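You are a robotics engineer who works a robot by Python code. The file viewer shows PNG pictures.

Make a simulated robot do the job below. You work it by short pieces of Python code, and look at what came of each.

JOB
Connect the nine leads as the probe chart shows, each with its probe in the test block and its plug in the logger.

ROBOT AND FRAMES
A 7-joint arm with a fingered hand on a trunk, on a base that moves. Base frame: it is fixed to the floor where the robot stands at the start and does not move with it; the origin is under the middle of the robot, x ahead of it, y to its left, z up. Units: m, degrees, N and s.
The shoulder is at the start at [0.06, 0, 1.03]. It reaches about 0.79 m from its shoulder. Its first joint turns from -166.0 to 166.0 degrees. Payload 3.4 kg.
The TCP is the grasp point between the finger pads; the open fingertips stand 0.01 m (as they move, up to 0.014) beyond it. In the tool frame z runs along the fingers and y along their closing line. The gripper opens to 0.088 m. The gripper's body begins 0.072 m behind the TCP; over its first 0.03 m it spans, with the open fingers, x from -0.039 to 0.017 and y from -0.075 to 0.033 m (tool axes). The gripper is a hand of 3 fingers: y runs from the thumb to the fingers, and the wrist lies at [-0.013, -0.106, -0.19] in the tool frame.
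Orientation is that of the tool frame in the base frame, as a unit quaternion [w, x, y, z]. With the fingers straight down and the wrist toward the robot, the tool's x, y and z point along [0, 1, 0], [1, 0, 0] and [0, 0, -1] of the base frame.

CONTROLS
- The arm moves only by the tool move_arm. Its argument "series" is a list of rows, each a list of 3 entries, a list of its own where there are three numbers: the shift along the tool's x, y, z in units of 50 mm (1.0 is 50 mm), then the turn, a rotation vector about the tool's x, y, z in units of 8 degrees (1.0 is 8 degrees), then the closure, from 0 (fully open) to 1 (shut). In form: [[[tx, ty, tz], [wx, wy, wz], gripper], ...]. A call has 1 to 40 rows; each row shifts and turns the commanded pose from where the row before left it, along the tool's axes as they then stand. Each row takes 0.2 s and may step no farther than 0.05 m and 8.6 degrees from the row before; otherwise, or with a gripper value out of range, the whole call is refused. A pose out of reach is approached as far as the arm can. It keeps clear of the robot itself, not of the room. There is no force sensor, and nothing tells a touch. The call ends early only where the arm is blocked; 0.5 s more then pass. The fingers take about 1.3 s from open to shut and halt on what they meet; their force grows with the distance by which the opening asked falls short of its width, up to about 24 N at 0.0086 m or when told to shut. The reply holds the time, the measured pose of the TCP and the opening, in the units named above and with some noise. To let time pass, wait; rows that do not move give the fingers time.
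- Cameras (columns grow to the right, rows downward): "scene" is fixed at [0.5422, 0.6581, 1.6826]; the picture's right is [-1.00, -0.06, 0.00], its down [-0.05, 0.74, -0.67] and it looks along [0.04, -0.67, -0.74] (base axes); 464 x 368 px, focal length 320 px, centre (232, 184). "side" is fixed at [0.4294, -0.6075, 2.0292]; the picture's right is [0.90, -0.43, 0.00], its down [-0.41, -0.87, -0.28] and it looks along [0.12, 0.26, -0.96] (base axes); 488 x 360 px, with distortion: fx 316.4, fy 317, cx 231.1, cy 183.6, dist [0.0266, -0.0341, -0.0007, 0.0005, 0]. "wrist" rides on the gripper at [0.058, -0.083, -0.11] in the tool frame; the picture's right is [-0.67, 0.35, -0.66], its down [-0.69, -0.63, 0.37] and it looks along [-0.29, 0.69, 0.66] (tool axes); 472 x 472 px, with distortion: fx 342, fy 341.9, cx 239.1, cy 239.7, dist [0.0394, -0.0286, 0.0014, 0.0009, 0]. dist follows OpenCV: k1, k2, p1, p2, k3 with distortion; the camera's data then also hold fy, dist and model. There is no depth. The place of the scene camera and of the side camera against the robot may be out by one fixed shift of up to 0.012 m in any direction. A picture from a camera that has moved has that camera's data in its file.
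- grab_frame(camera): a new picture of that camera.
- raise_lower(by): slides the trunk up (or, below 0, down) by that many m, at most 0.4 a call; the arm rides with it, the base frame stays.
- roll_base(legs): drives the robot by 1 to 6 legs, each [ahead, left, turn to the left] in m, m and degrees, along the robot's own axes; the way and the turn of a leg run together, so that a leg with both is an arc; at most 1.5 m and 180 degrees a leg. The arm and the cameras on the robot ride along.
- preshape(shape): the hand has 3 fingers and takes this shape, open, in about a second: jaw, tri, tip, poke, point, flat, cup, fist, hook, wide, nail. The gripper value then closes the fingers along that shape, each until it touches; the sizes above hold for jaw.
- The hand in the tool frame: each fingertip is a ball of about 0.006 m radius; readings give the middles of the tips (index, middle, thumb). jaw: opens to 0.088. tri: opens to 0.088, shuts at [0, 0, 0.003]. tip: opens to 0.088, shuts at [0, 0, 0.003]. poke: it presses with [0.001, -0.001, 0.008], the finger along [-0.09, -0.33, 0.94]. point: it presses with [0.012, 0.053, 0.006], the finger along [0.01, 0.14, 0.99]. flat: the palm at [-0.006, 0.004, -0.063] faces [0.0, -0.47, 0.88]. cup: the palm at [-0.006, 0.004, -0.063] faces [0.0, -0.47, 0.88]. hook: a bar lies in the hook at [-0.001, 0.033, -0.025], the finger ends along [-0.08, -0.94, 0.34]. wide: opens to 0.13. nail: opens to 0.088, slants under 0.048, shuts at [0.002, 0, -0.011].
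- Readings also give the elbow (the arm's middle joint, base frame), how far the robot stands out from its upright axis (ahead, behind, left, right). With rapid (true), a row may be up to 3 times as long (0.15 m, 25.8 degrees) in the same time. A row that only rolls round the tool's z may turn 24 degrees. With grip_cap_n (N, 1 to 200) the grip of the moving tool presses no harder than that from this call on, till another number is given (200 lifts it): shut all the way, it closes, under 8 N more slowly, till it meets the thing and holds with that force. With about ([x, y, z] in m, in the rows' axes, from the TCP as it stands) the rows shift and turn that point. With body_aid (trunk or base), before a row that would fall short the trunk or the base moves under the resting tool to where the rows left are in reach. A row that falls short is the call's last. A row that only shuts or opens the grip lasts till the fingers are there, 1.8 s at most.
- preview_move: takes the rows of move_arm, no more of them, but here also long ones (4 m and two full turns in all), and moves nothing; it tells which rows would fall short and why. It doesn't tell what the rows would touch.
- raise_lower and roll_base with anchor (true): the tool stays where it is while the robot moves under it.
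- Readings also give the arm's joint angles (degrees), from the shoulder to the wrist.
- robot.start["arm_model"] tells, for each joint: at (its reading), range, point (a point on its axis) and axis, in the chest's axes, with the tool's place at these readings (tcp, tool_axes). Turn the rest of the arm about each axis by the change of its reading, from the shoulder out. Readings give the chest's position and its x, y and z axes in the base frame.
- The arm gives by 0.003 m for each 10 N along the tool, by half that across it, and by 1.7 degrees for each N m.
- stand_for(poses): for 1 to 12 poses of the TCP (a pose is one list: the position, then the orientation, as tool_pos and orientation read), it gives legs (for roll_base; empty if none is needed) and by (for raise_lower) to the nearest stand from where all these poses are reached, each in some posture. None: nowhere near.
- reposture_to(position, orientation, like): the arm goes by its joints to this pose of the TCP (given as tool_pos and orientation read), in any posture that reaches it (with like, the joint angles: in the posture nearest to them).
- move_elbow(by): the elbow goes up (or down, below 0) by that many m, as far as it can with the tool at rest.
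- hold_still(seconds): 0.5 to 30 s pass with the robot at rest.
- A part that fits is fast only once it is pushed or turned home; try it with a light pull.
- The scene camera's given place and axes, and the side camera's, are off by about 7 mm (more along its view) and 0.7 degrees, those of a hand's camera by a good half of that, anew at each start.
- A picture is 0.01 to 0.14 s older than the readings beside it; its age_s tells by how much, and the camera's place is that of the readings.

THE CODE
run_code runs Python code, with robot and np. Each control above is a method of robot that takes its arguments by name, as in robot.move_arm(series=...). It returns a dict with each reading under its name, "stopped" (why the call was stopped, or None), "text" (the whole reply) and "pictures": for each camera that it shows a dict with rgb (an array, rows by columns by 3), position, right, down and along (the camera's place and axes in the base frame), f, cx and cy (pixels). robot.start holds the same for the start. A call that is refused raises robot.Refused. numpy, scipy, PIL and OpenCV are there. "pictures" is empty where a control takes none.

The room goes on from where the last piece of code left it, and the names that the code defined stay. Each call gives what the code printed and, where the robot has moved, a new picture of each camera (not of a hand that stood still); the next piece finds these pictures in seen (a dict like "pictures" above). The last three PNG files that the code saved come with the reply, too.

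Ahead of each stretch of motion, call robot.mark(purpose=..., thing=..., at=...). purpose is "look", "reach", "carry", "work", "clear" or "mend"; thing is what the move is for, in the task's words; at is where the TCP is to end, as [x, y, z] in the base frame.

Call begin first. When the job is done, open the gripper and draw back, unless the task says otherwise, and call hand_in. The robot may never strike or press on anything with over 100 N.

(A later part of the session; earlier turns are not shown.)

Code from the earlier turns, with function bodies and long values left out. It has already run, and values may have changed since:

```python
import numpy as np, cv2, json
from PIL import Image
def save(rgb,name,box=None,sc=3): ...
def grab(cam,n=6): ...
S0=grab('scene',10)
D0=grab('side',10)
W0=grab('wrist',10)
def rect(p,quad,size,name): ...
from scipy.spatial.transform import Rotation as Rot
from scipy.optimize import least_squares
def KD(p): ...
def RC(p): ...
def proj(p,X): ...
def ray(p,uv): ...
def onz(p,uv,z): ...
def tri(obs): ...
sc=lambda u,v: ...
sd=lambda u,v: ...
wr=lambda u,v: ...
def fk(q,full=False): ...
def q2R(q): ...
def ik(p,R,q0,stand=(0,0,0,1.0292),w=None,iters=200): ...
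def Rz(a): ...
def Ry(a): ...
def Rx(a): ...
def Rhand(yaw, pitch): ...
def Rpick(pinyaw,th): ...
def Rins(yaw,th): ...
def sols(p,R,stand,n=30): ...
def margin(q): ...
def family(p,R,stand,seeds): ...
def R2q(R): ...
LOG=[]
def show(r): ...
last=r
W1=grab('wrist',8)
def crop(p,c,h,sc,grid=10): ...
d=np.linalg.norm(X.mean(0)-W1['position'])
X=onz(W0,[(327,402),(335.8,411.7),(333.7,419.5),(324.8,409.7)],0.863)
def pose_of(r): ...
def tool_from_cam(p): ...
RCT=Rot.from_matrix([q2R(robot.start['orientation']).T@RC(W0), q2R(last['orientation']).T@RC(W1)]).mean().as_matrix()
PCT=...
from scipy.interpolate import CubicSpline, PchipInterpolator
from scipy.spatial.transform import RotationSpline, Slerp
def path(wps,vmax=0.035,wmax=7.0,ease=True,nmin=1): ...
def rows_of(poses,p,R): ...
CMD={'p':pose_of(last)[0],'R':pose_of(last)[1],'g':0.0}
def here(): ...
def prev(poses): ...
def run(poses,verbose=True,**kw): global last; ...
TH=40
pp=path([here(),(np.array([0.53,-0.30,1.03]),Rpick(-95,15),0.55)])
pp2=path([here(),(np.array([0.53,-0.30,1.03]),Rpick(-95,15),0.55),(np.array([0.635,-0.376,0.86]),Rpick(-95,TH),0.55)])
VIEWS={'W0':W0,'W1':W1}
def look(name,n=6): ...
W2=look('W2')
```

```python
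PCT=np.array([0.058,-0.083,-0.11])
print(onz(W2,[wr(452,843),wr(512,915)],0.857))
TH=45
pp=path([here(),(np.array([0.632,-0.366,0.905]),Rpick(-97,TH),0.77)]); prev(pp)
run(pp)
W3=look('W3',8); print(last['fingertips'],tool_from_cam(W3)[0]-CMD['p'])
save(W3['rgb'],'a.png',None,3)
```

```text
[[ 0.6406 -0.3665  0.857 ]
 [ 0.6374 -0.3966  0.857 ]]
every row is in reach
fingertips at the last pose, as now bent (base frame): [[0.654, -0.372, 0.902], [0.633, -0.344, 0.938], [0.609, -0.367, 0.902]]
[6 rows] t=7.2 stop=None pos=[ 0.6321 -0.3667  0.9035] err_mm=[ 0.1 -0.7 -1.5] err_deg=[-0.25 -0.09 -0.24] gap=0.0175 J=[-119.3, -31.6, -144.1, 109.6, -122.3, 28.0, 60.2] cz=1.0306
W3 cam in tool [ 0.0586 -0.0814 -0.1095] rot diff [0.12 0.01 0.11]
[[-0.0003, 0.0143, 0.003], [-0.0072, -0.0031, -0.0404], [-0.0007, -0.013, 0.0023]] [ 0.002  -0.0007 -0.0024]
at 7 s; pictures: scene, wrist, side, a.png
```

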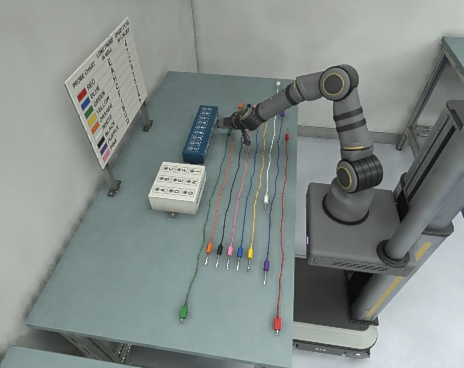

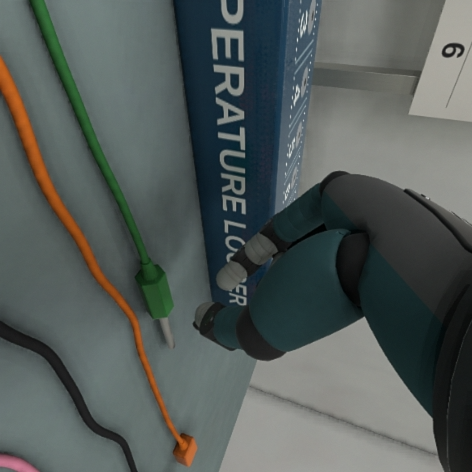

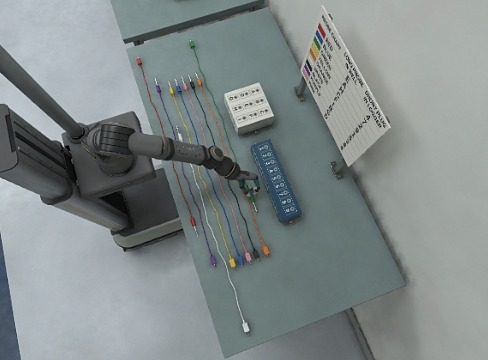

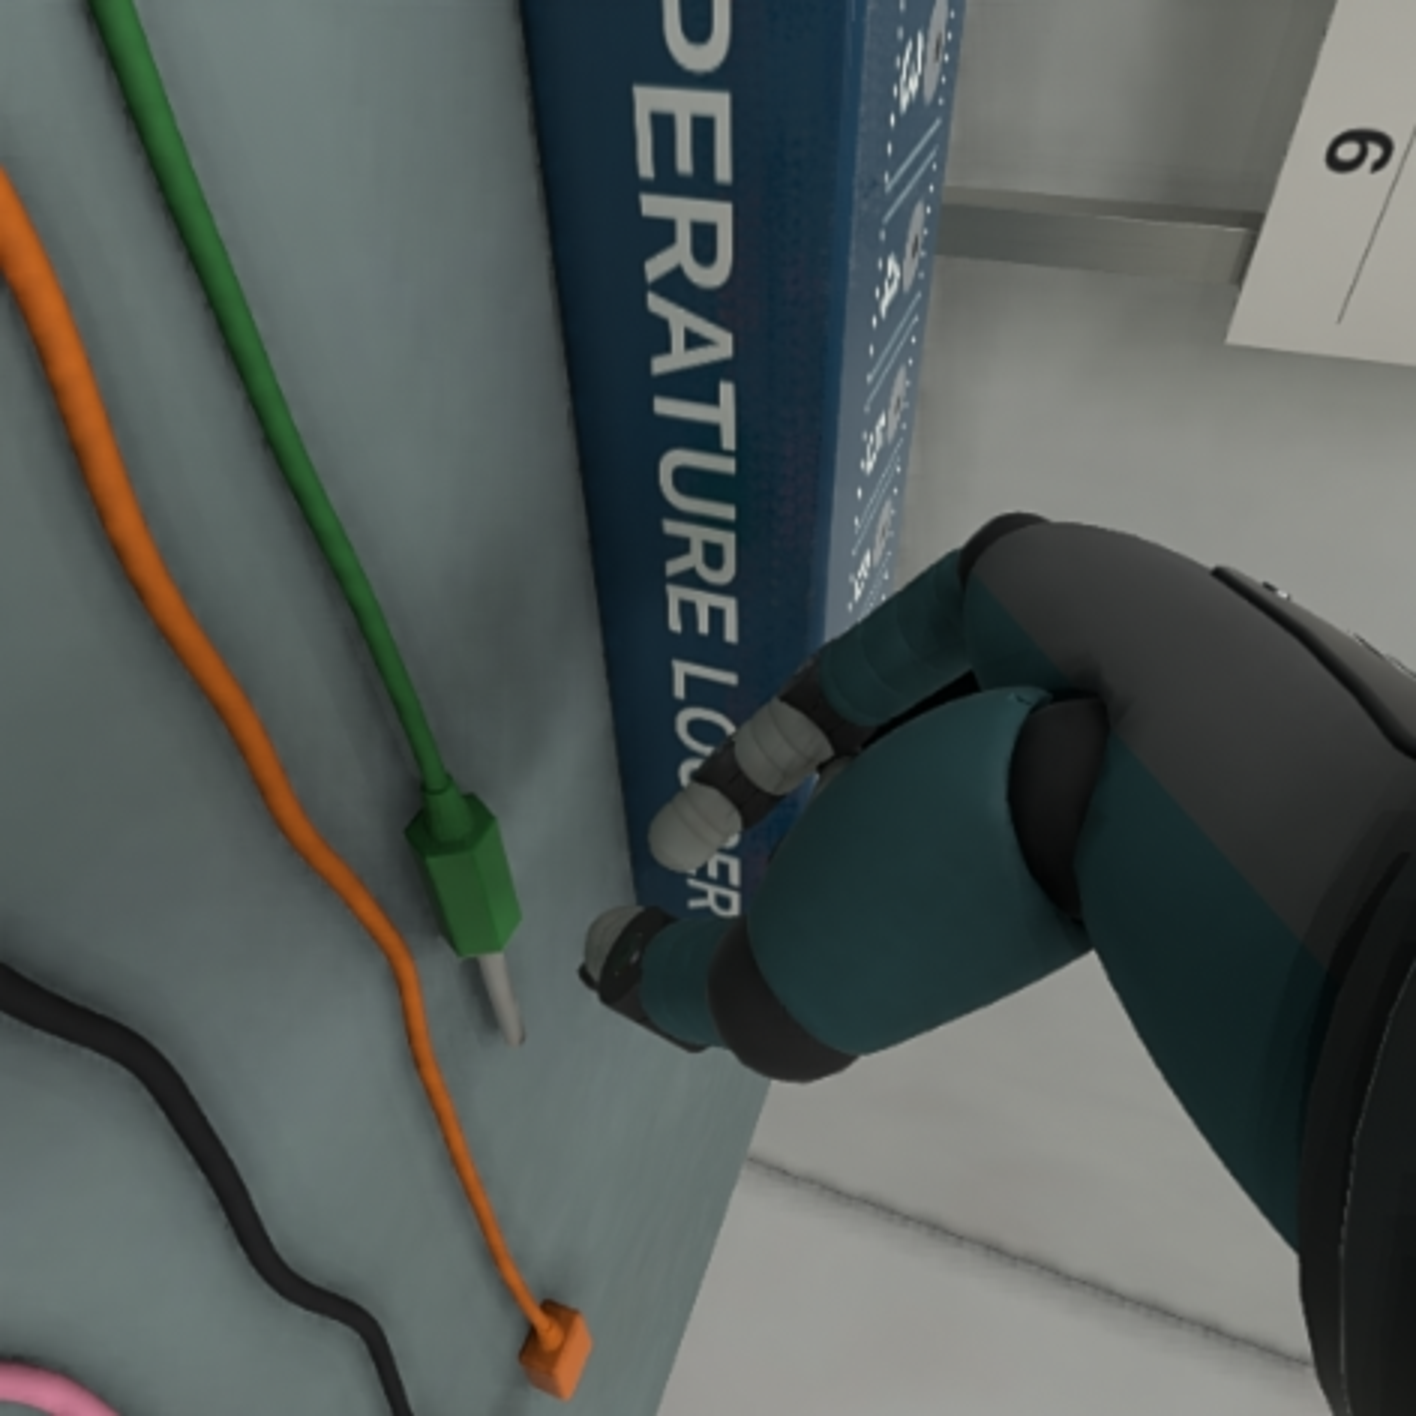

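```python
def gray(p):
    if 'g' not in p: p['g']=cv2.cvtColor(p.get('f32',p['rgb'].astype(np.float32)).astype(np.float32),cv2.COLOR_RGB2GRAY)
    return p['g']
def onplane(p,uv,X0,n):
    d=ray(p,uv); t=((X0-p['position'])@n)/(d@n); return p['position']+d*t[:,None]
def ortho(p,X0,ex,ey,hx,hy,res,col=True):
    xs=np.arange(-hx,hx+1e-9,res); ys=np.arange(-hy,hy+1e-9,res); XX,YY=np.meshgrid(xs,ys)
    X=np.array(X0)+XX.reshape(-1,1)*np.array(ex)+YY.reshape(-1,1)*np.array(ey)
    uv=proj(p,X).astype(np.float32).reshape(len(ys),len(xs),2)
    bad=((X-p['position'])@RC(p)[:,2]/np.linalg.norm(X-p['position'],axis=1)<0.55).reshape(len(ys),len(xs)); uv[bad]=-100
    return cv2.remap(p['rgb'] if col else gray(p),uv[...,0],uv[...,1],cv2.INTER_CUBIC)
YAW=-5.0
EU=Rz(YAW)@[1,0,0]; EV=Rz(YAW)@[0,1,0]; EZ=np.array([0,0,1.])
# hand mask (generous) for wrist views
HM=np.zeros((472,472),np.uint8)
cv2.fillPoly(HM,[np.array([(472,215),(400,180),(335,165),(270,200),(205,255),(185,305),(140,390),(145,430),(225,415),(290,378),(365,325),(430,425),(430,472),(472,472)])],1)
for k,v in VIEWS.items(): pass
X1=np.mean([tri([(W1,wr(471,298)),(W2,wr(447,132))])[0]],0); X6=tri([(W1,wr(666,513)),(W2,wr(728,603))])[0]; print(X1,X6,np.linalg.norm(X6-X1)/5,np.degrees(np.arctan2(*(X1-X6)[[1,0]])))
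print(tri([(W1,wr(347,348)),(W2,wr(158,174))]),tri([(W1,wr(386,292)),(W2,wr(260,75))]))
print('chart',tri([(W1,wr(894,345)),(W2,wr(1071,358)),(W3,wr(1228,344)),(W0,wr(988,353))]))
print('oplug',tri([(W2,wr(771,1247)),(W3,wr(581,1312))]))
Xc=(X1+X6)/2-0.048*EV
top=[ortho(VIEWS[k],Xc,-EV,-EU,0.17,0.05,0.0003) for k in('W0','W1','W2','W3')]
Image.fromarray(np.vstack(top)).save('a.png')
Xf=Xc-0.042*EU-0.022*EZ
fr=[ortho(VIEWS[k],Xf,-EV,-EZ,0.17,0.035,0.0003) for k in('W0','W1','W2','W3')]
Image.fromarray(np.vstack(fr)).save('b.png')
```

```text
[ 0.7561 -0.2268  0.911 ] [ 0.7508 -0.3828  0.9043] 0.03124633671767572 88.07212996429551
(array([ 0.7037, -0.1998,  0.8719]), [array([0.4, 0.2]), array([-0.9, -0.6])]) (array([ 0.6268, -0.2118,  0.981 ]), [array([-0.5,  0.1]), array([1.7, 0. ])])
chart (array([ 0.9629, -0.4402,  0.9845]), [array([-0.2,  0.3]), array([0.7, 0.5]), array([ 2.4, -3.4]), array([0. , 1.2])])
oplug (array([ 0.6092, -0.5556,  0.8658]), [array([-0.1,  0.2]), array([ 0.2, -0.2])])
at 7 s; pictures: a.png, b.png
```

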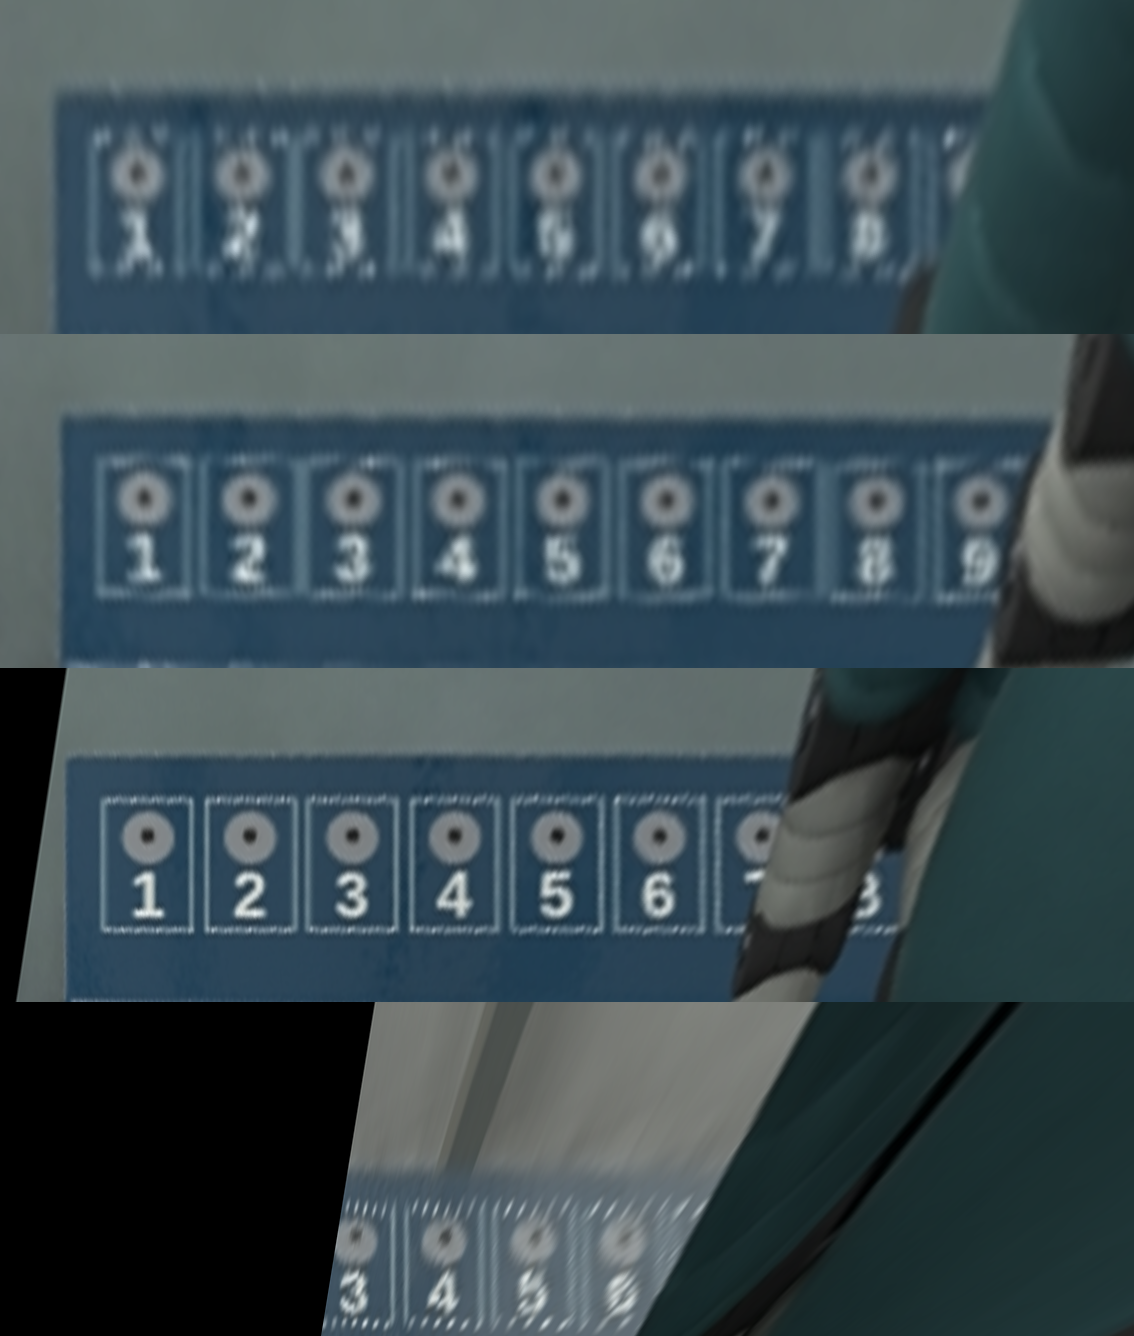

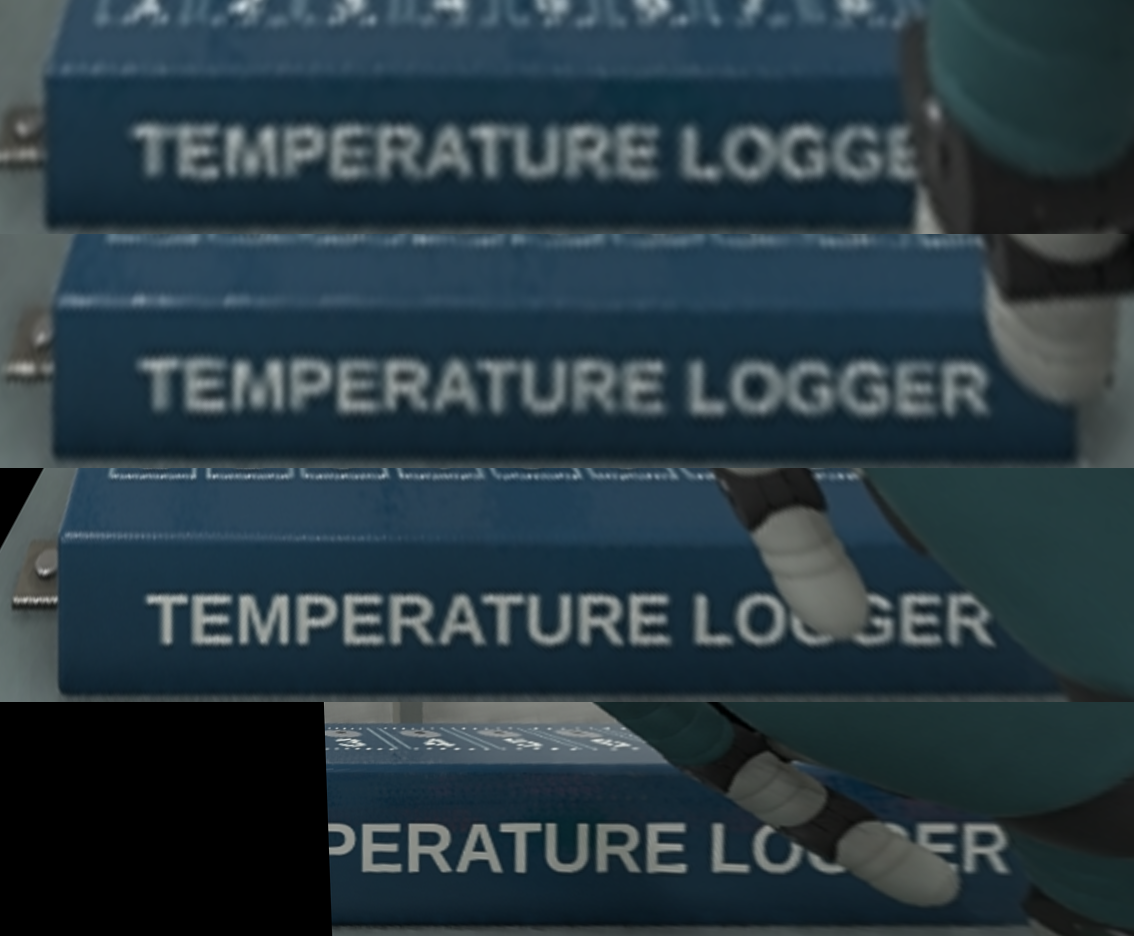

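```python
def subpix(res):
    iy,ix=np.unravel_index(np.argmax(res),res.shape); s=res[iy,ix]
    if iy in(0,res.shape[0]-1) or ix in(0,res.shape[1]-1): return None,0
    dx=0.5*(res[iy,ix-1]-res[iy,ix+1])/(res[iy,ix-1]-2*s+res[iy,ix+1]); dy=0.5*(res[iy-1,ix]-res[iy+1,ix])/(res[iy-1,ix]-2*s+res[iy+1,ix])
    return np.array([ix+dx-(res.shape[1]-1)/2,iy+dy-(res.shape[0]-1)/2]),s
RES=0.00025
def match(p,X,ex,ey,T,search=0.007):
    hy,hx=(np.array(T.shape)-1)/2*RES; s=round(search/RES)*RES
    o=ortho(p,X,ex,ey,hx+s,hy+s,RES,col=False)
    d,sc_=subpix(cv2.matchTemplate(o,T,cv2.TM_CCOEFF_NORMED))
    if d is None: return None,0,None
    Xm=X+d[0]*RES*np.array(ex)+d[1]*RES*np.array(ey); return proj(p,Xm)[0],sc_,Xm
def disc(parts,bg,h):
    xs=np.arange(-h,h+1e-9,RES); rr=np.hypot(*np.meshgrid(xs,xs)); T=np.full(rr.shape,bg,np.float32)
    for r_,v in parts: T+= (v-T)*np.clip((r_-rr)/RES+.5,0,1).astype(np.float32)
    return cv2.GaussianBlur(T,(0,0),2)
TSOCK=disc([(0.008,130),(0.0022,30)],60,0.0095)
def visible(p,X,rad=0.0,wrist=True):
    uv=proj(p,X)[0]; Xc=(X-p['position'])@RC(p)
    if Xc[2]/np.linalg.norm(Xc)<0.65: return False
    m=rad*p['f']/Xc[2]*0.6+1; H,W=p['rgb'].shape[:2]
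    if not(m<uv[0]<W-m and m<uv[1]<H-m): return False
    return (not wrist) or HM[int(uv[1]),int(uv[0])]==0
OBS={}  # (view,feature)->(uv,sigma)
ALL=dict(VIEWS); ALL['S']=S0; ALL['D']=D0
for k in('W0','W1','W2','W3'):
    for i in range(9):
        X=Xc+EV*(0.128-0.0312*i)-EU*(0.001 if k!='W3' else -0.02)
        if visible(VIEWS[k],X,0.008):
            uv,s_,Xm=match(VIEWS[k],X,-EV,-EU,TSOCK,0.009 if k!='W3' else 0.03)
            if k!='W3' and s_>0.7: OBS[k,str(i+1)]=(uv,0.3)
            print(k,i+1,round(float(s_),2),uv)
# text patches, reference W2
FEAT={}
for j,v in enumerate((0.11,0.085,0.06,0.035,0.01,-0.015,-0.04)):
    X=Xf+EV*v-0.0105*EZ; ref='W2'
    T=ortho(VIEWS[ref],X,-EV,-EZ,0.012,0.010,RES,col=False); FEAT['t%d'%j]=X
    for k in('W0','W1','W2','W3'):
        if visible(VIEWS[k],X,0.022):
            uv,s_,Xm=match(VIEWS[k],X,-EV,-EZ,T,0.008); print(k,j,round(float(s_),2),uv)
            if s_>0.7: OBS[k,'t%d'%j]=(uv,0.3)
Xb=np.array([0.785,-0.045,0.921])
Image.fromarray(np.hstack([ortho(ALL[k],Xb,-EV,-EU,0.09,0.09,0.0004) for k in('W0','W1','S','D')])).save('a.png')
Xch=np.array([0.963,-0.44,0.9845])
Image.fromarray(np.hstack([ortho(ALL[k],Xch+0.08*EV+0.08*EZ,-EV,-EZ,0.09,0.1,0.0004) for k in('W0','W1','W2','W3')])).save('b.png')
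```

```text
W0 1 0.91 [214.4467  95.3365]
W0 2 0.89 [224.7004 108.5689]
W0 3 0.91 [234.689  121.3892]
W0 4 0.87 [244.4268 134.0011]
W0 5 0.87 [254.0181 146.3222]
W0 6 0.87 [263.4385 158.3781]
W0 7 0.85 [272.6964 170.1967]
W0 8 0.86 [281.713  181.7931]
W1 1 0.95 [156.5686  99.3083]
W1 2 0.95 [170.4707 114.5814]
W1 3 0.94 [183.9326 129.3269]
W1 4 0.95 [196.9424 143.6356]
W1 5 0.94 [209.5806 157.4004]
W1 6 0.94 [221.7575 170.7636]
W1 7 0.93 [233.6645 183.7777]
W1 8 0.93 [245.1774 196.4172]
W1 9 0.94 [256.378  208.5837]
W2 1 0.98 [148.5884  43.4502]
W2 2 0.98 [171.1891  81.3354]
W2 3 0.98 [191.6296 115.5649]
W2 4 0.98 [210.102  146.5534]
W2 5 0.97 [226.9125 174.6611]
W2 6 0.97 [242.3336 200.5837]
W3 4 0.41 [318.3776  45.1234]
W3 5 0.5 [303.715  158.8239]
W3 6 0.5 [303.7063 158.843 ]
W0 0 0.89 [200.0941 117.7141]
W1 0 0.91 [139.9954 128.2509]
W2 0 1.0 [105.4412  98.3135]
W0 1 0.9 [208.4774 128.2272]
W1 1 0.92 [151.4882 140.29  ]
W2 1 1.0 [126.0789 127.4469]
W0 2 0.9 [216.7063 138.4309]
W1 2 0.93 [162.6499 151.9651]
W2 2 1.0 [145.0146 154.1805]
W3 2 0.96 [226.8351  47.6875]
W0 3 0.92 [224.7134 148.3511]
W1 3 0.94 [173.4756 163.1824]
W2 3 1.0 [162.4344 178.7863]
W3 3 0.96 [229.2674 105.9342]
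W0 4 0.93 [232.6137 158.1596]
W1 4 0.96 [183.9212 174.1457]
W2 4 1.0 [178.5177 201.5212]
W3 4 0.97 [231.2344 152.7432]
W0 5 0.9 [240.4061 167.906 ]
W1 5 0.91 [194.2898 184.904 ]
W2 5 1.0 [193.4236 222.6104]
W3 5 0.96 [232.73   191.1665]
W0 6 0.93 [248.0371 177.4534]
W1 6 0.94 [204.249  195.3564]
W2 6 1.0 [207.2878 242.2439]
W3 6 0.97 [234.1041 223.3812]
at 7 s; pictures: a.png, b.png
```

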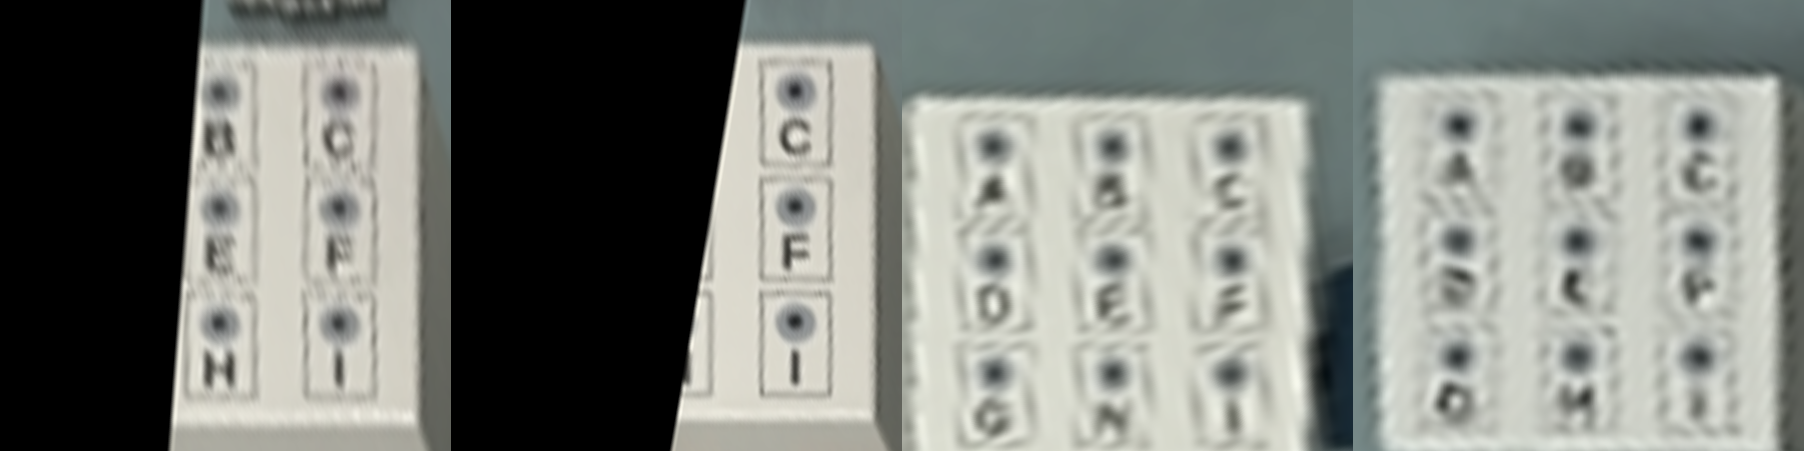

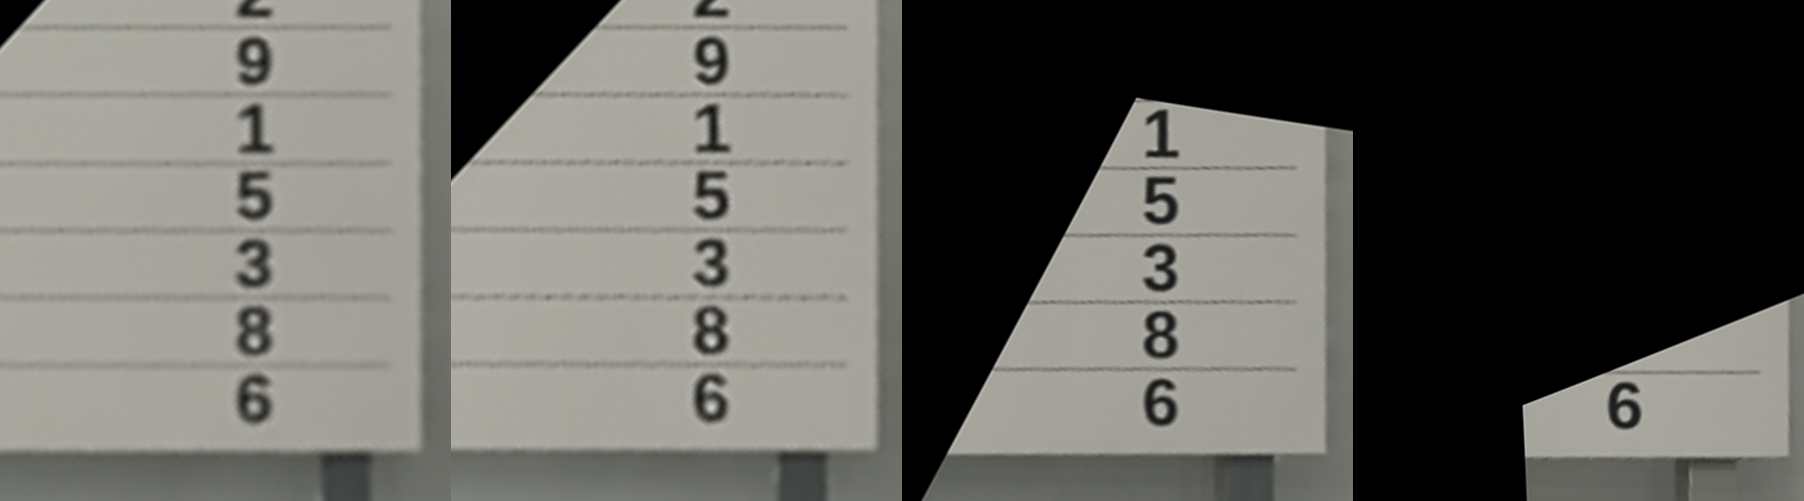

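```python
# chart digits
for j in range(5):
    X=Xch+0.08*EV+0.08*EZ-EV*((1160-902)*0.0004-0.09)-EZ*((402-67.3*j)*0.0004-0.1); FEAT['c%d'%j]=X
    T=ortho(W2,X,-EV,-EZ,0.011,0.011,RES,col=False)
    for k in('W0','W1','W2','W3'):
        if visible(VIEWS[k],X,0.018):
            uv,s_,Xm=match(VIEWS[k],X,-EV,-EZ,T,0.009)
            if s_>0.8: OBS[k,'c%d'%j]=(uv,0.3)
TWELL=disc([(0.008,120),(0.0025,25)],185,0.0105)
WELLS='ABCDEFGHI'
for k,(ox,oy) in {'W0':(220,208),'W1':(676-451,207),'S':(1112-902,259),'D':(1578-1353,241)}.items():
    for i,w in enumerate(WELLS):
        X=Xb-EV*(ox*0.0004-0.09+0.0475*(i%3-1))-EU*(oy*0.0004-0.09+0.046*(i//3-1))
        if visible(ALL[k],X,0.012,k[0]=='W'):
            uv,s_,Xm=match(ALL[k],X,-EV,-EU,TWELL,0.004)
            if s_>0.7: OBS[k,w]=(uv,0.3)
for k,f,d in(('S',sc,[(304,350),(317,317),(328,285),(339,254),(350,223),(360,194),(370,165),(379,138),(388,111)]),('D',sd,[(705,585),(721,622),(736,659),(752,697),(768,736),(785,775),(803,814),(819,854),(836,894)])):
    for i in range(9):
        X=onz(ALL[k],f(*d[i]),0.9)[0]; uv,s_,Xm=match(ALL[k],X,-EV,-EU,TSOCK,0.004)
        if s_>0.5: OBS[k,str(i+1)]=(uv,0.4)
print(sorted(OBS))
def vpose(p,d):
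    q=dict(p); R=RC(p); Rn=Rot.from_rotvec(d[3:]).as_matrix()@R
    q['position']=p['position']+d[:3]; q['right'],q['down'],q['along']=Rn.T; return q
def mount(p,m,d=np.zeros(6)):
    t,R=tool_from_cam(p); t=t+d[:3]; R=Rot.from_rotvec(d[3:]).as_matrix()@R
    q=dict(p); q['position']=t+R@(PCT+m[:3]); Rn=R@Rot.from_rotvec(m[3:]).as_matrix()@RCT
    q['right'],q['down'],q['along']=Rn.T; q['tp']=t; q['tR']=R; return q
GEO=np.array([0.765,-0.225,0.903,-5,0.0315, 0.79,-0.045,0.92,-5,0.046,0.0475])
def holes(g):
    H={}; ev=Rz(g[3])@[0,1,0]
    for i in range(9): H[str(i+1)]=g[:3]-ev*g[4]*i
    eu=Rz(g[8])@[1,0,0]; ev=Rz(g[8])@[0,1,0]
    for i,w in enumerate(WELLS): H[w]=g[5:8]-eu*g[9]*(i//3-1)-ev*g[10]*(i%3-1)
    return H
TIPOBS=[]  # (point in tool frame, uv, sigma)
MNT=np.zeros(6); DV={}
def BA(sp=0.0006,sr=0.001,verbose=True):
    global GEO,MNT,HOLE,CAL
    vs=sorted({k for k,_ in OBS}); fs=sorted(FEAT)
    x0=np.r_[GEO,MNT,np.concatenate([DV.get(v,np.zeros(6)) for v in vs]),np.concatenate([FEAT[f] for f in fs])]
    byv={v:[(f,o) for (k,f),o in OBS.items() if k==v] for v in vs}
    def unpack(x):
        g=x[:11]; m=x[11:17]; dv={v:x[17+6*i:23+6*i] for i,v in enumerate(vs)}; o=17+6*len(vs)
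        F={f:x[o+3*i:o+3*i+3] for i,f in enumerate(fs)}; return g,m,dv,F
    def res(x,det=False):
        g,m,dv,F=unpack(x); H=holes(g); H.update(F); out=[m[:3]/0.003,m[3:]/0.005]; D={}
        for v in vs:
            if v in('S','D'): q=vpose(ALL[v],dv[v]); out+=[dv[v][:3]/0.012,dv[v][3:]/0.012]
            else: q=mount(VIEWS[v],m,dv[v]); out+=[dv[v][:3]/sp,dv[v][3:]/sr]
            e=proj(q,[H[f] for f,_ in byv[v]])-[o[0] for _,o in byv[v]]; D[v]=e
            out.append((e/np.array([o[1] for _,o in byv[v]])[:,None]).ravel())
        q=toolcam(m)
        for X,uv,s_ in TIPOBS: out.append((proj(q,X)[0]-uv)/s_)
        return D if det else np.concatenate(out)
    r=least_squares(res,x0,x_scale=np.where(np.isin(np.arange(len(x0)),[3,8]),0.1,0.001),loss='soft_l1',f_scale=2)
    GEO,MNT,dv,F=unpack(r.x); FEAT.update(F); DV.update(dv); HOLE=holes(GEO)
    CAL={v:(vpose(ALL[v],dv[v]) if v in('S','D') else mount(VIEWS[v],MNT,dv[v])) for v in vs}
    sd_=np.sqrt(np.diag(np.linalg.inv(r.jac.T@r.jac)))
    print('GEO',GEO,'\n sd',sd_[:11],'\nMNT',MNT[:3]*1000,np.degrees(MNT[3:]),'sd',sd_[11:14]*1000,np.degrees(sd_[14:17]),'cost',r.cost,len(r.fun))
    if verbose:
        for v,e in res(r.x,True).items(): print(v,len(e),'rms',np.sqrt((e**2).mean()).round(2),(dv[v][:3]*1000).round(1),np.degrees(dv[v][3:]).round(2))
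def toolcam(m=None):
    m=MNT if m is None else m
    q=dict(W0); q['position']=PCT+m[:3]; q['right'],q['down'],q['along']=(Rot.from_rotvec(m[3:]).as_matrix()@RCT).T; return q
BA()
a=crop(W3,(222,296),40,10); 
for m,col in((np.zeros(6),(255,0,0)),(MNT,(0,255,255))):
    q=toolcam(m)
    for t_ in W3['tips'][[0,2]]:
        uv=proj(q,t_)[0]; d=np.linalg.norm(t_-q['position']); print(uv)
        cv2.circle(a,tuple(((uv-[182,256]+.5)*10).astype(int)),int(10*342*0.006/d),col,1)
Image.fromarray(np.hstack([a,crop(W3,(155,300),50,8)])).save('a.png')
Image.fromarray(crop(W2,(165,297),35,10)).save('b.png')
```

```text
[('D', '1'), ('D', '2'), ('D', '3'), ('D', '4'), ('D', '5'), ('D', '6'), ('D', '7'), ('D', '8'), ('D', '9'), ('D', 'A'), ('D', 'B'), ('D', 'C'), ('D', 'D'), ('D', 'E'), ('D', 'F'), ('D', 'G'), ('D', 'H'), ('D', 'I'), ('S', '1'), ('S', '2'), ('S', '3'), ('S', '4'), ('S', '5'), ('S', '6'), ('S', '7'), ('S', '8'), ('S', '9'), ('S', 'A'), ('S', 'B'), ('S', 'C'), ('S', 'D'), ('S', 'E'), ('S', 'F'), ('S', 'G'), ('S', 'H'), ('S', 'I'), ('W0', '1'), ('W0', '2'), ('W0', '3'), ('W0', '4'), ('W0', '5'), ('W0', '6'), ('W0', '7'), ('W0', '8'), ('W0', 'C'), ('W0', 'E'), ('W0', 'F'), ('W0', 'H'), ('W0', 'I'), ('W0', 'c0'), ('W0', 'c1'), ('W0', 'c2'), ('W0', 'c3'), ('W0', 'c4'), ('W0', 't0'), ('W0', 't1'), ('W0', 't2'), ('W0', 't3'), ('W0', 't4'), ('W0', 't5'), ('W0', 't6'), ('W1', '1'), ('W1', '2'), ('W1', '3'), ('W1', '4'), ('W1', '5'), ('W1', '6'), ('W1', '7'), ('W1', '8'), ('W1', '9'), ('W1', 'C'), ('W1', 'F'), ('W1', 'I'), ('W1', 'c0'), ('W1', 'c1'), ('W1', 'c2'), ('W1', 'c3'), ('W1', 'c4'), ('W1', 't0'), ('W1', 't1'), ('W1', 't2'), ('W1', 't3'), ('W1', 't4'), ('W1', 't5'), ('W1', 't6'), ('W2', '1'), ('W2', '2'), ('W2', '3'), ('W2', '4'), ('W2', '5'), ('W2', '6'), ('W2', 'c0'),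 ('W2', 'c1'), ('W2', 'c2'), ('W2', 'c3'), ('W2', 'c4'), ('W2', 't0'), ('W2', 't1'), ('W2', 't2'), ('W2', 't3'), ('W2', 't4'), ('W2', 't5'), ('W2', 't6'), ('W3', 'c0'), ('W3', 't2'), ('W3', 't3'), ('W3', 't4'), ('W3', 't5'), ('W3', 't6')]
GEO [ 0.7682 -0.2265  0.9085 -5.0792  0.032   0.7906 -0.0462  0.9284 -5.1749  0.0461  0.0479] 
 sd [0.0034 0.0019 0.0019 0.2773 0.0001 0.0035 0.0022 0.0021 0.2685 0.0003 0.0003] 
MNT [-0.5705 -2.3035 -8.5263] [ 0.0419 -0.0929  0.0925] sd [1.8791 3.1321 1.99  ] [0.1043 0.1566 0.1453] cost 9.954367231919633 260
D 18 rms 0.05 [ 8.   3.2 -1.6] [-0.09 -0.4   0.13]
S 18 rms 0.05 [9.8 1.3 9.8] [-0.22 -0.53 -0.02]
W0 25 rms 0.05 [ 0.  -0.5  0.1] [-0.01 -0.01 -0.02]
W1 24 rms 0.05 [0.1 0.4 0.1] [-0.02 -0.02  0.07]
W2 18 rms 0.05 [-0.  -0.4 -0.1] [ 0.03  0.01 -0.05]
W3 6 rms 0.05 [-0.2  0.4 -0.1] [ 0.01  0.   -0.01]
[236.9243 282.5286]
[214.9651 330.9114]
[225.9753 282.5787]
[203.6572 328.7036]
at 7 s; pictures: a.png, b.png
```

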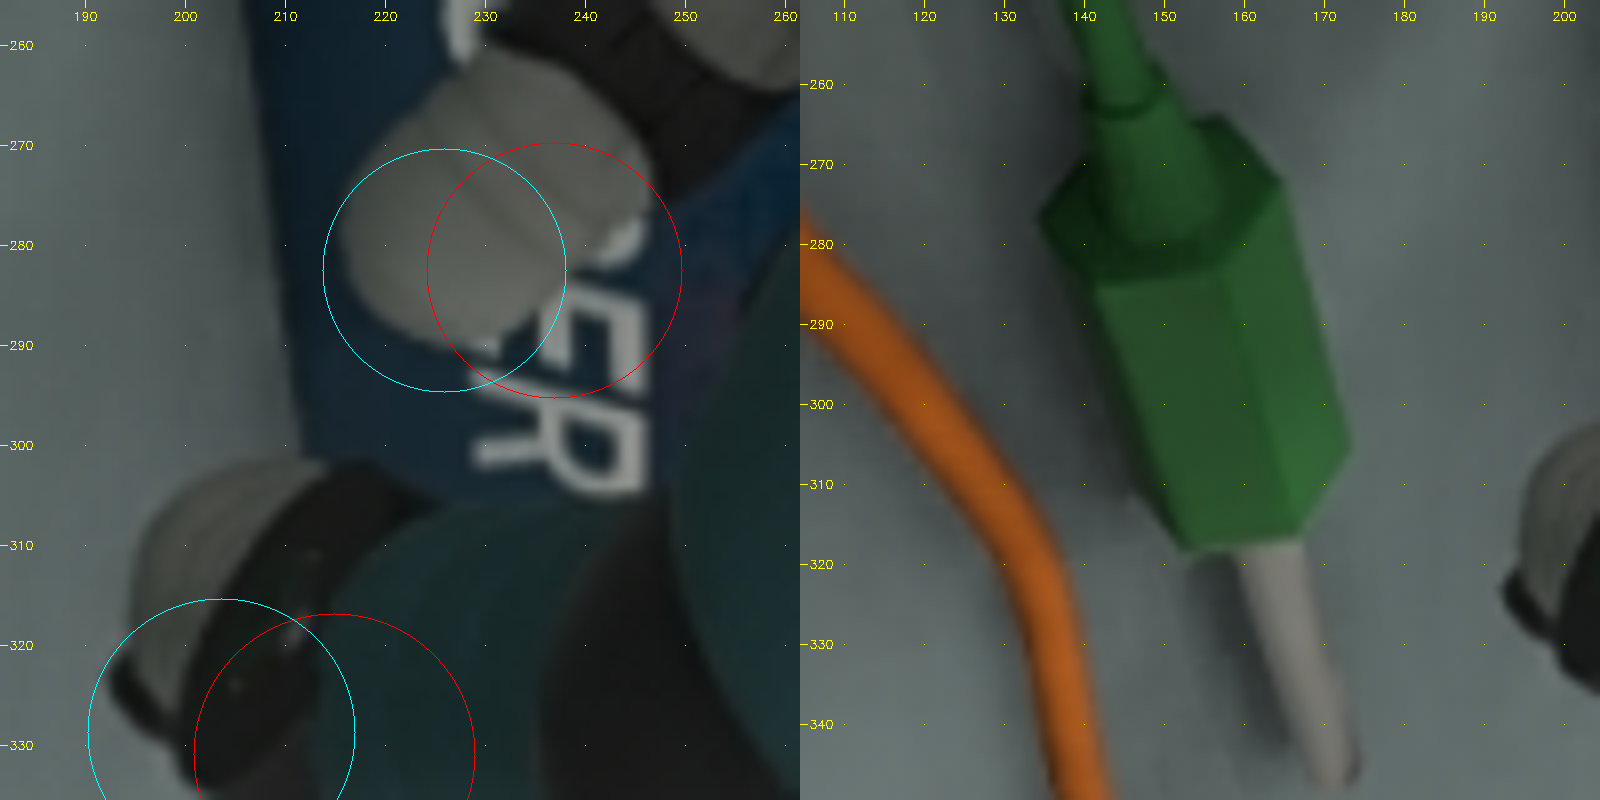

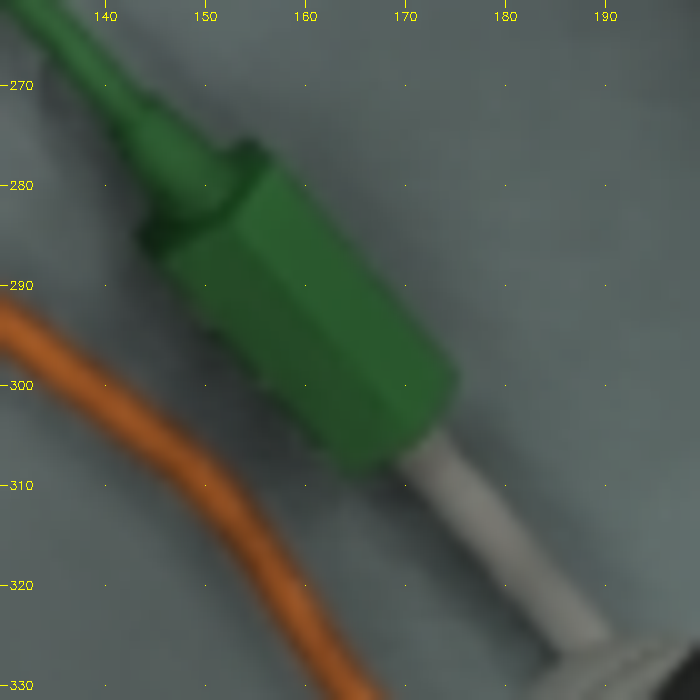

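```python
def drawtips(p,c,h,s):
    a=crop(p,c,h,s); q=toolcam()
    for t_ in p['tips'][[0,2]]:
        uv=proj(q,t_)[0]; d=np.linalg.norm(t_-q['position'])
        cv2.circle(a,tuple(((uv-[int(c[0]-h),int(c[1]-h)]+.5)*s).astype(int)),int(s*342*0.006/d),(0,255,255),1)
    return a
W0['tips']=np.array(robot.start['fingertips']); W1['tips']=np.array([[0.0,0.0492,0.0014],[-0.007,-0.0039,-0.0353],[0.0001,-0.0499,0.0007]])
Image.fromarray(np.vstack([np.hstack([drawtips(W0,(250,230),30,8),drawtips(W1,(255,232),30,8),drawtips(W2,(235,265),30,8)]),np.hstack([drawtips(W0,(168,402),30,8),drawtips(W1,(168,402),30,8),drawtips(W2,(198,345),30,8)])])).save('a.png')
# hex probe fit: vertices k=0..5 at 60k deg from +side (horizontal), rear (s=0) / front (s=1)
def frame_of(yaw,pitch=0,roll=0): return Rz(yaw)@Ry(pitch)@Rx(roll)   # x along the pin
def hexv(c,F,L,r,k,s): return c+F@np.array([(s-.5)*L,r*np.cos(np.radians(60*k)),r*np.sin(np.radians(60*k))])
# pin points -y; F's y axis = +x base.  k=3: ridge toward the robot, k=2: top near, k=1: top far, k=4: bottom near
ob=[('W3',(3,0),(141.7,285.3)),('W3',(2,0),(157,282.3)),('W3',(1,0),(164.8,272.2)),('W3',(0,0),(157,263.8)),('W3',(4,0),(134.2,276.6)),('W3',(3,1),(152.8,318.5)),('W3',(2,1),(166.8,316.7)),('W3',(1,1),(173.6,305.5)),
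    ('W2',(3,0),(145.3,287.8)),('W2',(2,0),(152.7,283.4)),('W2',(1,0),(156.6,277.4)),('W2',(3,1),(165,309.3)),('W2',(1,1),(175.4,299))]
tipob=[('W3',(172.5,347.5)),('W1',(202.5,243.3))]
def f(x):
    F=frame_of(x[3],x[4],x[5]); o=[proj(CAL[v],hexv(x[:3],F,x[6],x[7],*ks))[0]-uv for v,ks,uv in ob]
    o+=[0.5*(proj(CAL[v],x[:3]+F[:,0]*x[8])[0]-uv) for v,uv in tipob]; return np.concatenate(o)
r=least_squares(f,[0.635,-0.38,0.862,-97,0,0,0.028,0.007,0.054]); print(r.x,r.fun.round(1)); GP=r.x
print('logger bottom', onplane(CAL['W3'],[wr(523,5),wr(575,430),wr(635,895)],FEAT['t3'],EU), onplane(CAL['W2'],[wr(158,174),wr(450,570)],FEAT['t3'],EU))
print('orange cable',onz(CAL['W3'],[(108,285),(120,298),(131,313),(136,325),(138,345)],GP[2]-0.004))
```

```text
[  0.6368  -0.38     0.8648 -95.7579  -0.7344  -0.1795   0.0276   0.0072   0.055 ] [-0.3  0.  -0.1  0.6 -0.3 -0.2 -0.   0.  -0.  -0.1  0.2  0.3  0.1 -0.2 -0.2  0.3  0.3 -0.6  0.1 -0.2  0.6 -0.3 -0.3 -0.4  0.2 -0.1 -0.2 -0.1  0.4 -0.2]
logger bottom [[ 0.7117 -0.2732  0.8606]
 [ 0.7062 -0.3366  0.8601]
 [ 0.6939 -0.4771  0.8601]] [[ 0.7184 -0.1972  0.8627]
 [ 0.7078 -0.3182  0.8619]]
orange cable [[ 0.6188 -0.3495  0.8608]
 [ 0.6205 -0.3625  0.8608]
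 [ 0.6216 -0.3778  0.8608]
 [ 0.6206 -0.3884  0.8608]
 [ 0.6157 -0.4016  0.8608]]
at 7 s; pictures: a.png
```

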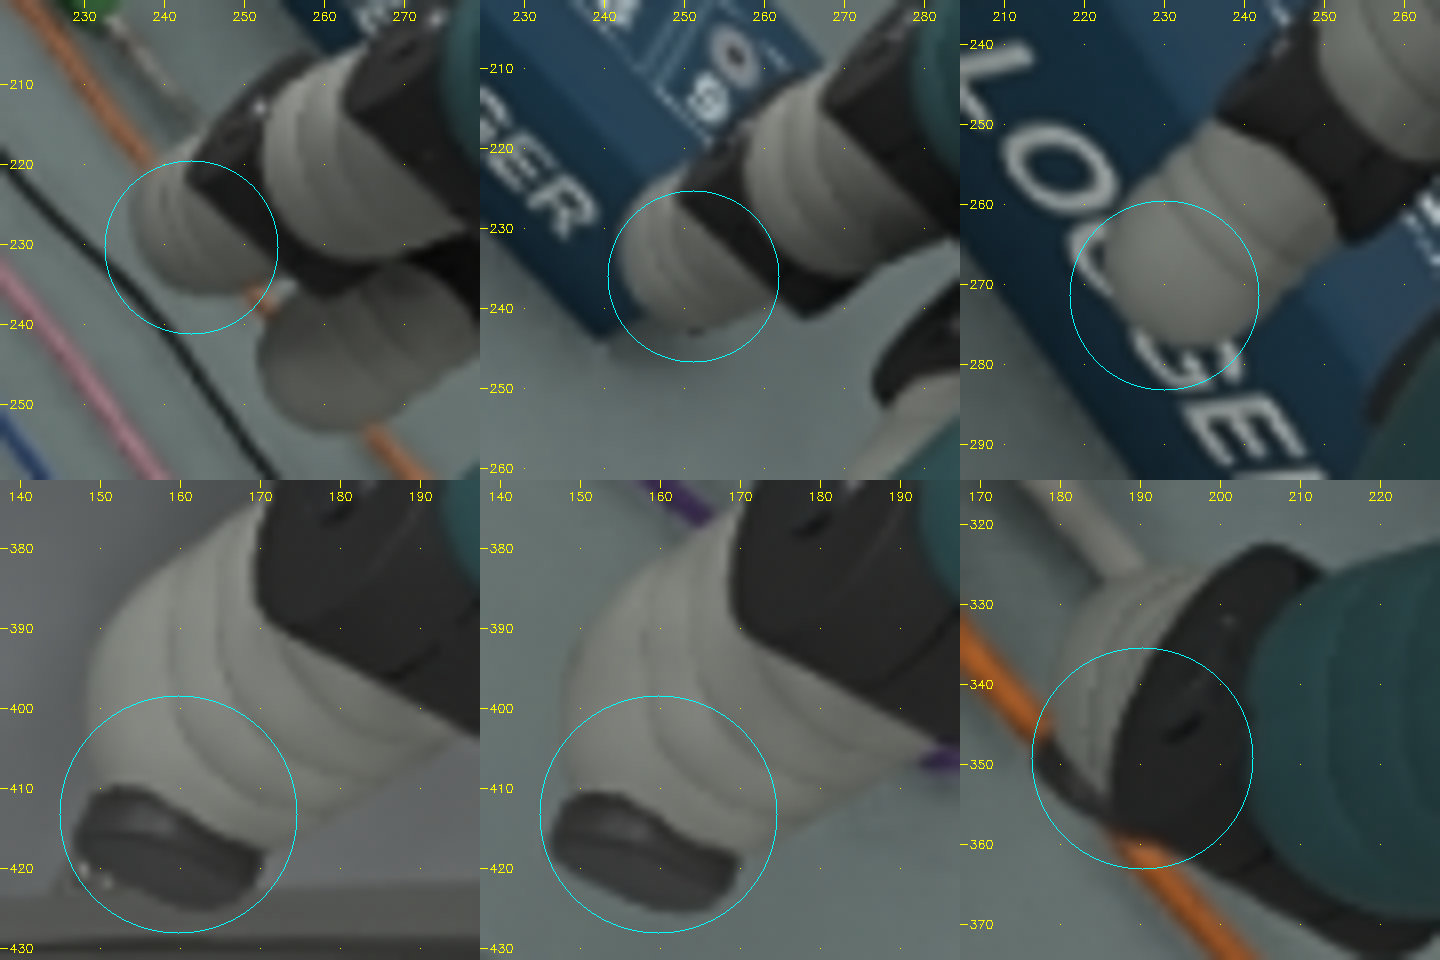

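```python
TIPOBS[:]=[(W0['tips'][0],np.array([246,226.]),1.5),(W0['tips'][1],np.array([262,242.8]),1.5),(W1['tips'][0],np.array([252.7,232.7]),1.5),(W2['tips'][0],np.array([233.5,266.7]),1.5),(W3['tips'][0],np.array([227.3,278.8]),1.5),
 (W0['tips'][2],np.array([163,408.]),3),(W2['tips'][2],np.array([193.5,341.]),3)]
BA()
print([ (proj(toolcam(),X)[0]-uv).round(1) for X,uv,_ in TIPOBS])
r=least_squares(f,[0.635,-0.38,0.862,-97,0,0,0.028,0.007,0.054]); print(r.x); GP=r.x
print('logger bottom', onplane(CAL['W3'],[wr(523,5),wr(575,430),wr(635,895)],FEAT['t3'],EU)[:,2], onplane(CAL['W2'],[wr(158,174),wr(450,570)],FEAT['t3'],EU)[:,2])
print('orange cable',onz(CAL['W3'],[(108,285),(120,298),(131,313),(136,325),(138,345)],GP[2]-0.004))
print('tool now',CAL['W3']['tp'],'cmd',CMD['p'],'read',last['tool_pos'])
def stand_now(r=None):
    r=r or last; c=r['chest position']; A=np.array(r['chest axes']).T; return np.array(c),A
c_,A_=stand_now(); t_,R_=fk(np.array(last['joint angles'])); print('fk',c_+A_@t_)
# can this posture carry on to well H?
gp=GP[:3].copy()
pp=path([here(),(gp,Rpick(-96,TH),.8),(gp+[0,0.03,0.08],Rpick(-96,TH),.8),(np.array([0.70,-0.15,1.05]),Rhand(50,70),1),(HOLE['H']+[0,0,0.075],Rins(10,TH),1),(HOLE['H']+[0,0,0.02],Rins(10,TH),1)]); print(len(pp)); prev(pp)
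```

```text
GEO [ 0.7657 -0.2273  0.9079 -5.0546  0.032   0.7882 -0.0472  0.9278 -5.17    0.0461  0.0478] 
 sd [0.0013 0.0012 0.001  0.2722 0.0001 0.0018 0.0015 0.0014 0.2591 0.0003 0.0003] 
MNT [-1.0822 -4.446  -7.2753] [ 0.0134 -0.1198  0.1062] sd [0.591  0.957  1.1789] [0.0863 0.1487 0.1205] cost 11.951716903166465 274
D 18 rms 0.05 [ 7.   3.1 -2.6] [-0.11 -0.34  0.14]
S 18 rms 0.05 [7.9 0.  9. ] [-0.21 -0.49 -0.01]
W0 25 rms 0.05 [ 0.1 -0.4  0.1] [-0.01 -0.01 -0.02]
W1 24 rms 0.05 [0.1 0.3 0.2] [-0.03 -0.02  0.07]
W2 18 rms 0.05 [-0.1 -0.5  0.1] [ 0.03  0.   -0.05]
W3 6 rms 0.05 [-0.2  0.6 -0.3] [ 0.01  0.01 -0.01]
[array([-0.6,  0.6]), array([0.1, 0.8]), array([ 0.4, -0.5]), array([-1.2,  0.4]), array([ 1. , -0.8]), array([ 0.5, -1.6]), array([-0.3,  2.6])]
[  0.6344  -0.3806   0.8644 -95.7225  -0.7272  -0.1439   0.0276   0.0072   0.055 ]
logger bottom [0.8602 0.8597 0.8597] [0.8622 0.8615]
orange cable [[ 0.6165 -0.3502  0.8604]
 [ 0.6182 -0.3631  0.8604]
 [ 0.6192 -0.3784  0.8604]
 [ 0.6183 -0.3889  0.8604]
 [ 0.6134 -0.4021  0.8604]]
tool now [ 0.6338 -0.3661  0.9023] cmd [ 0.632 -0.366  0.905] read [0.6321, -0.3667, 0.9035]
fk [ 0.6329 -0.3666  0.9049]
24
every row is in reach
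fingertips at the last pose, as now bent (base frame): [[0.748, -0.058, 0.945], [0.71, -0.046, 0.97], [0.743, -0.031, 0.946]]
at 7 s; pictures: scene, wrist, side
```

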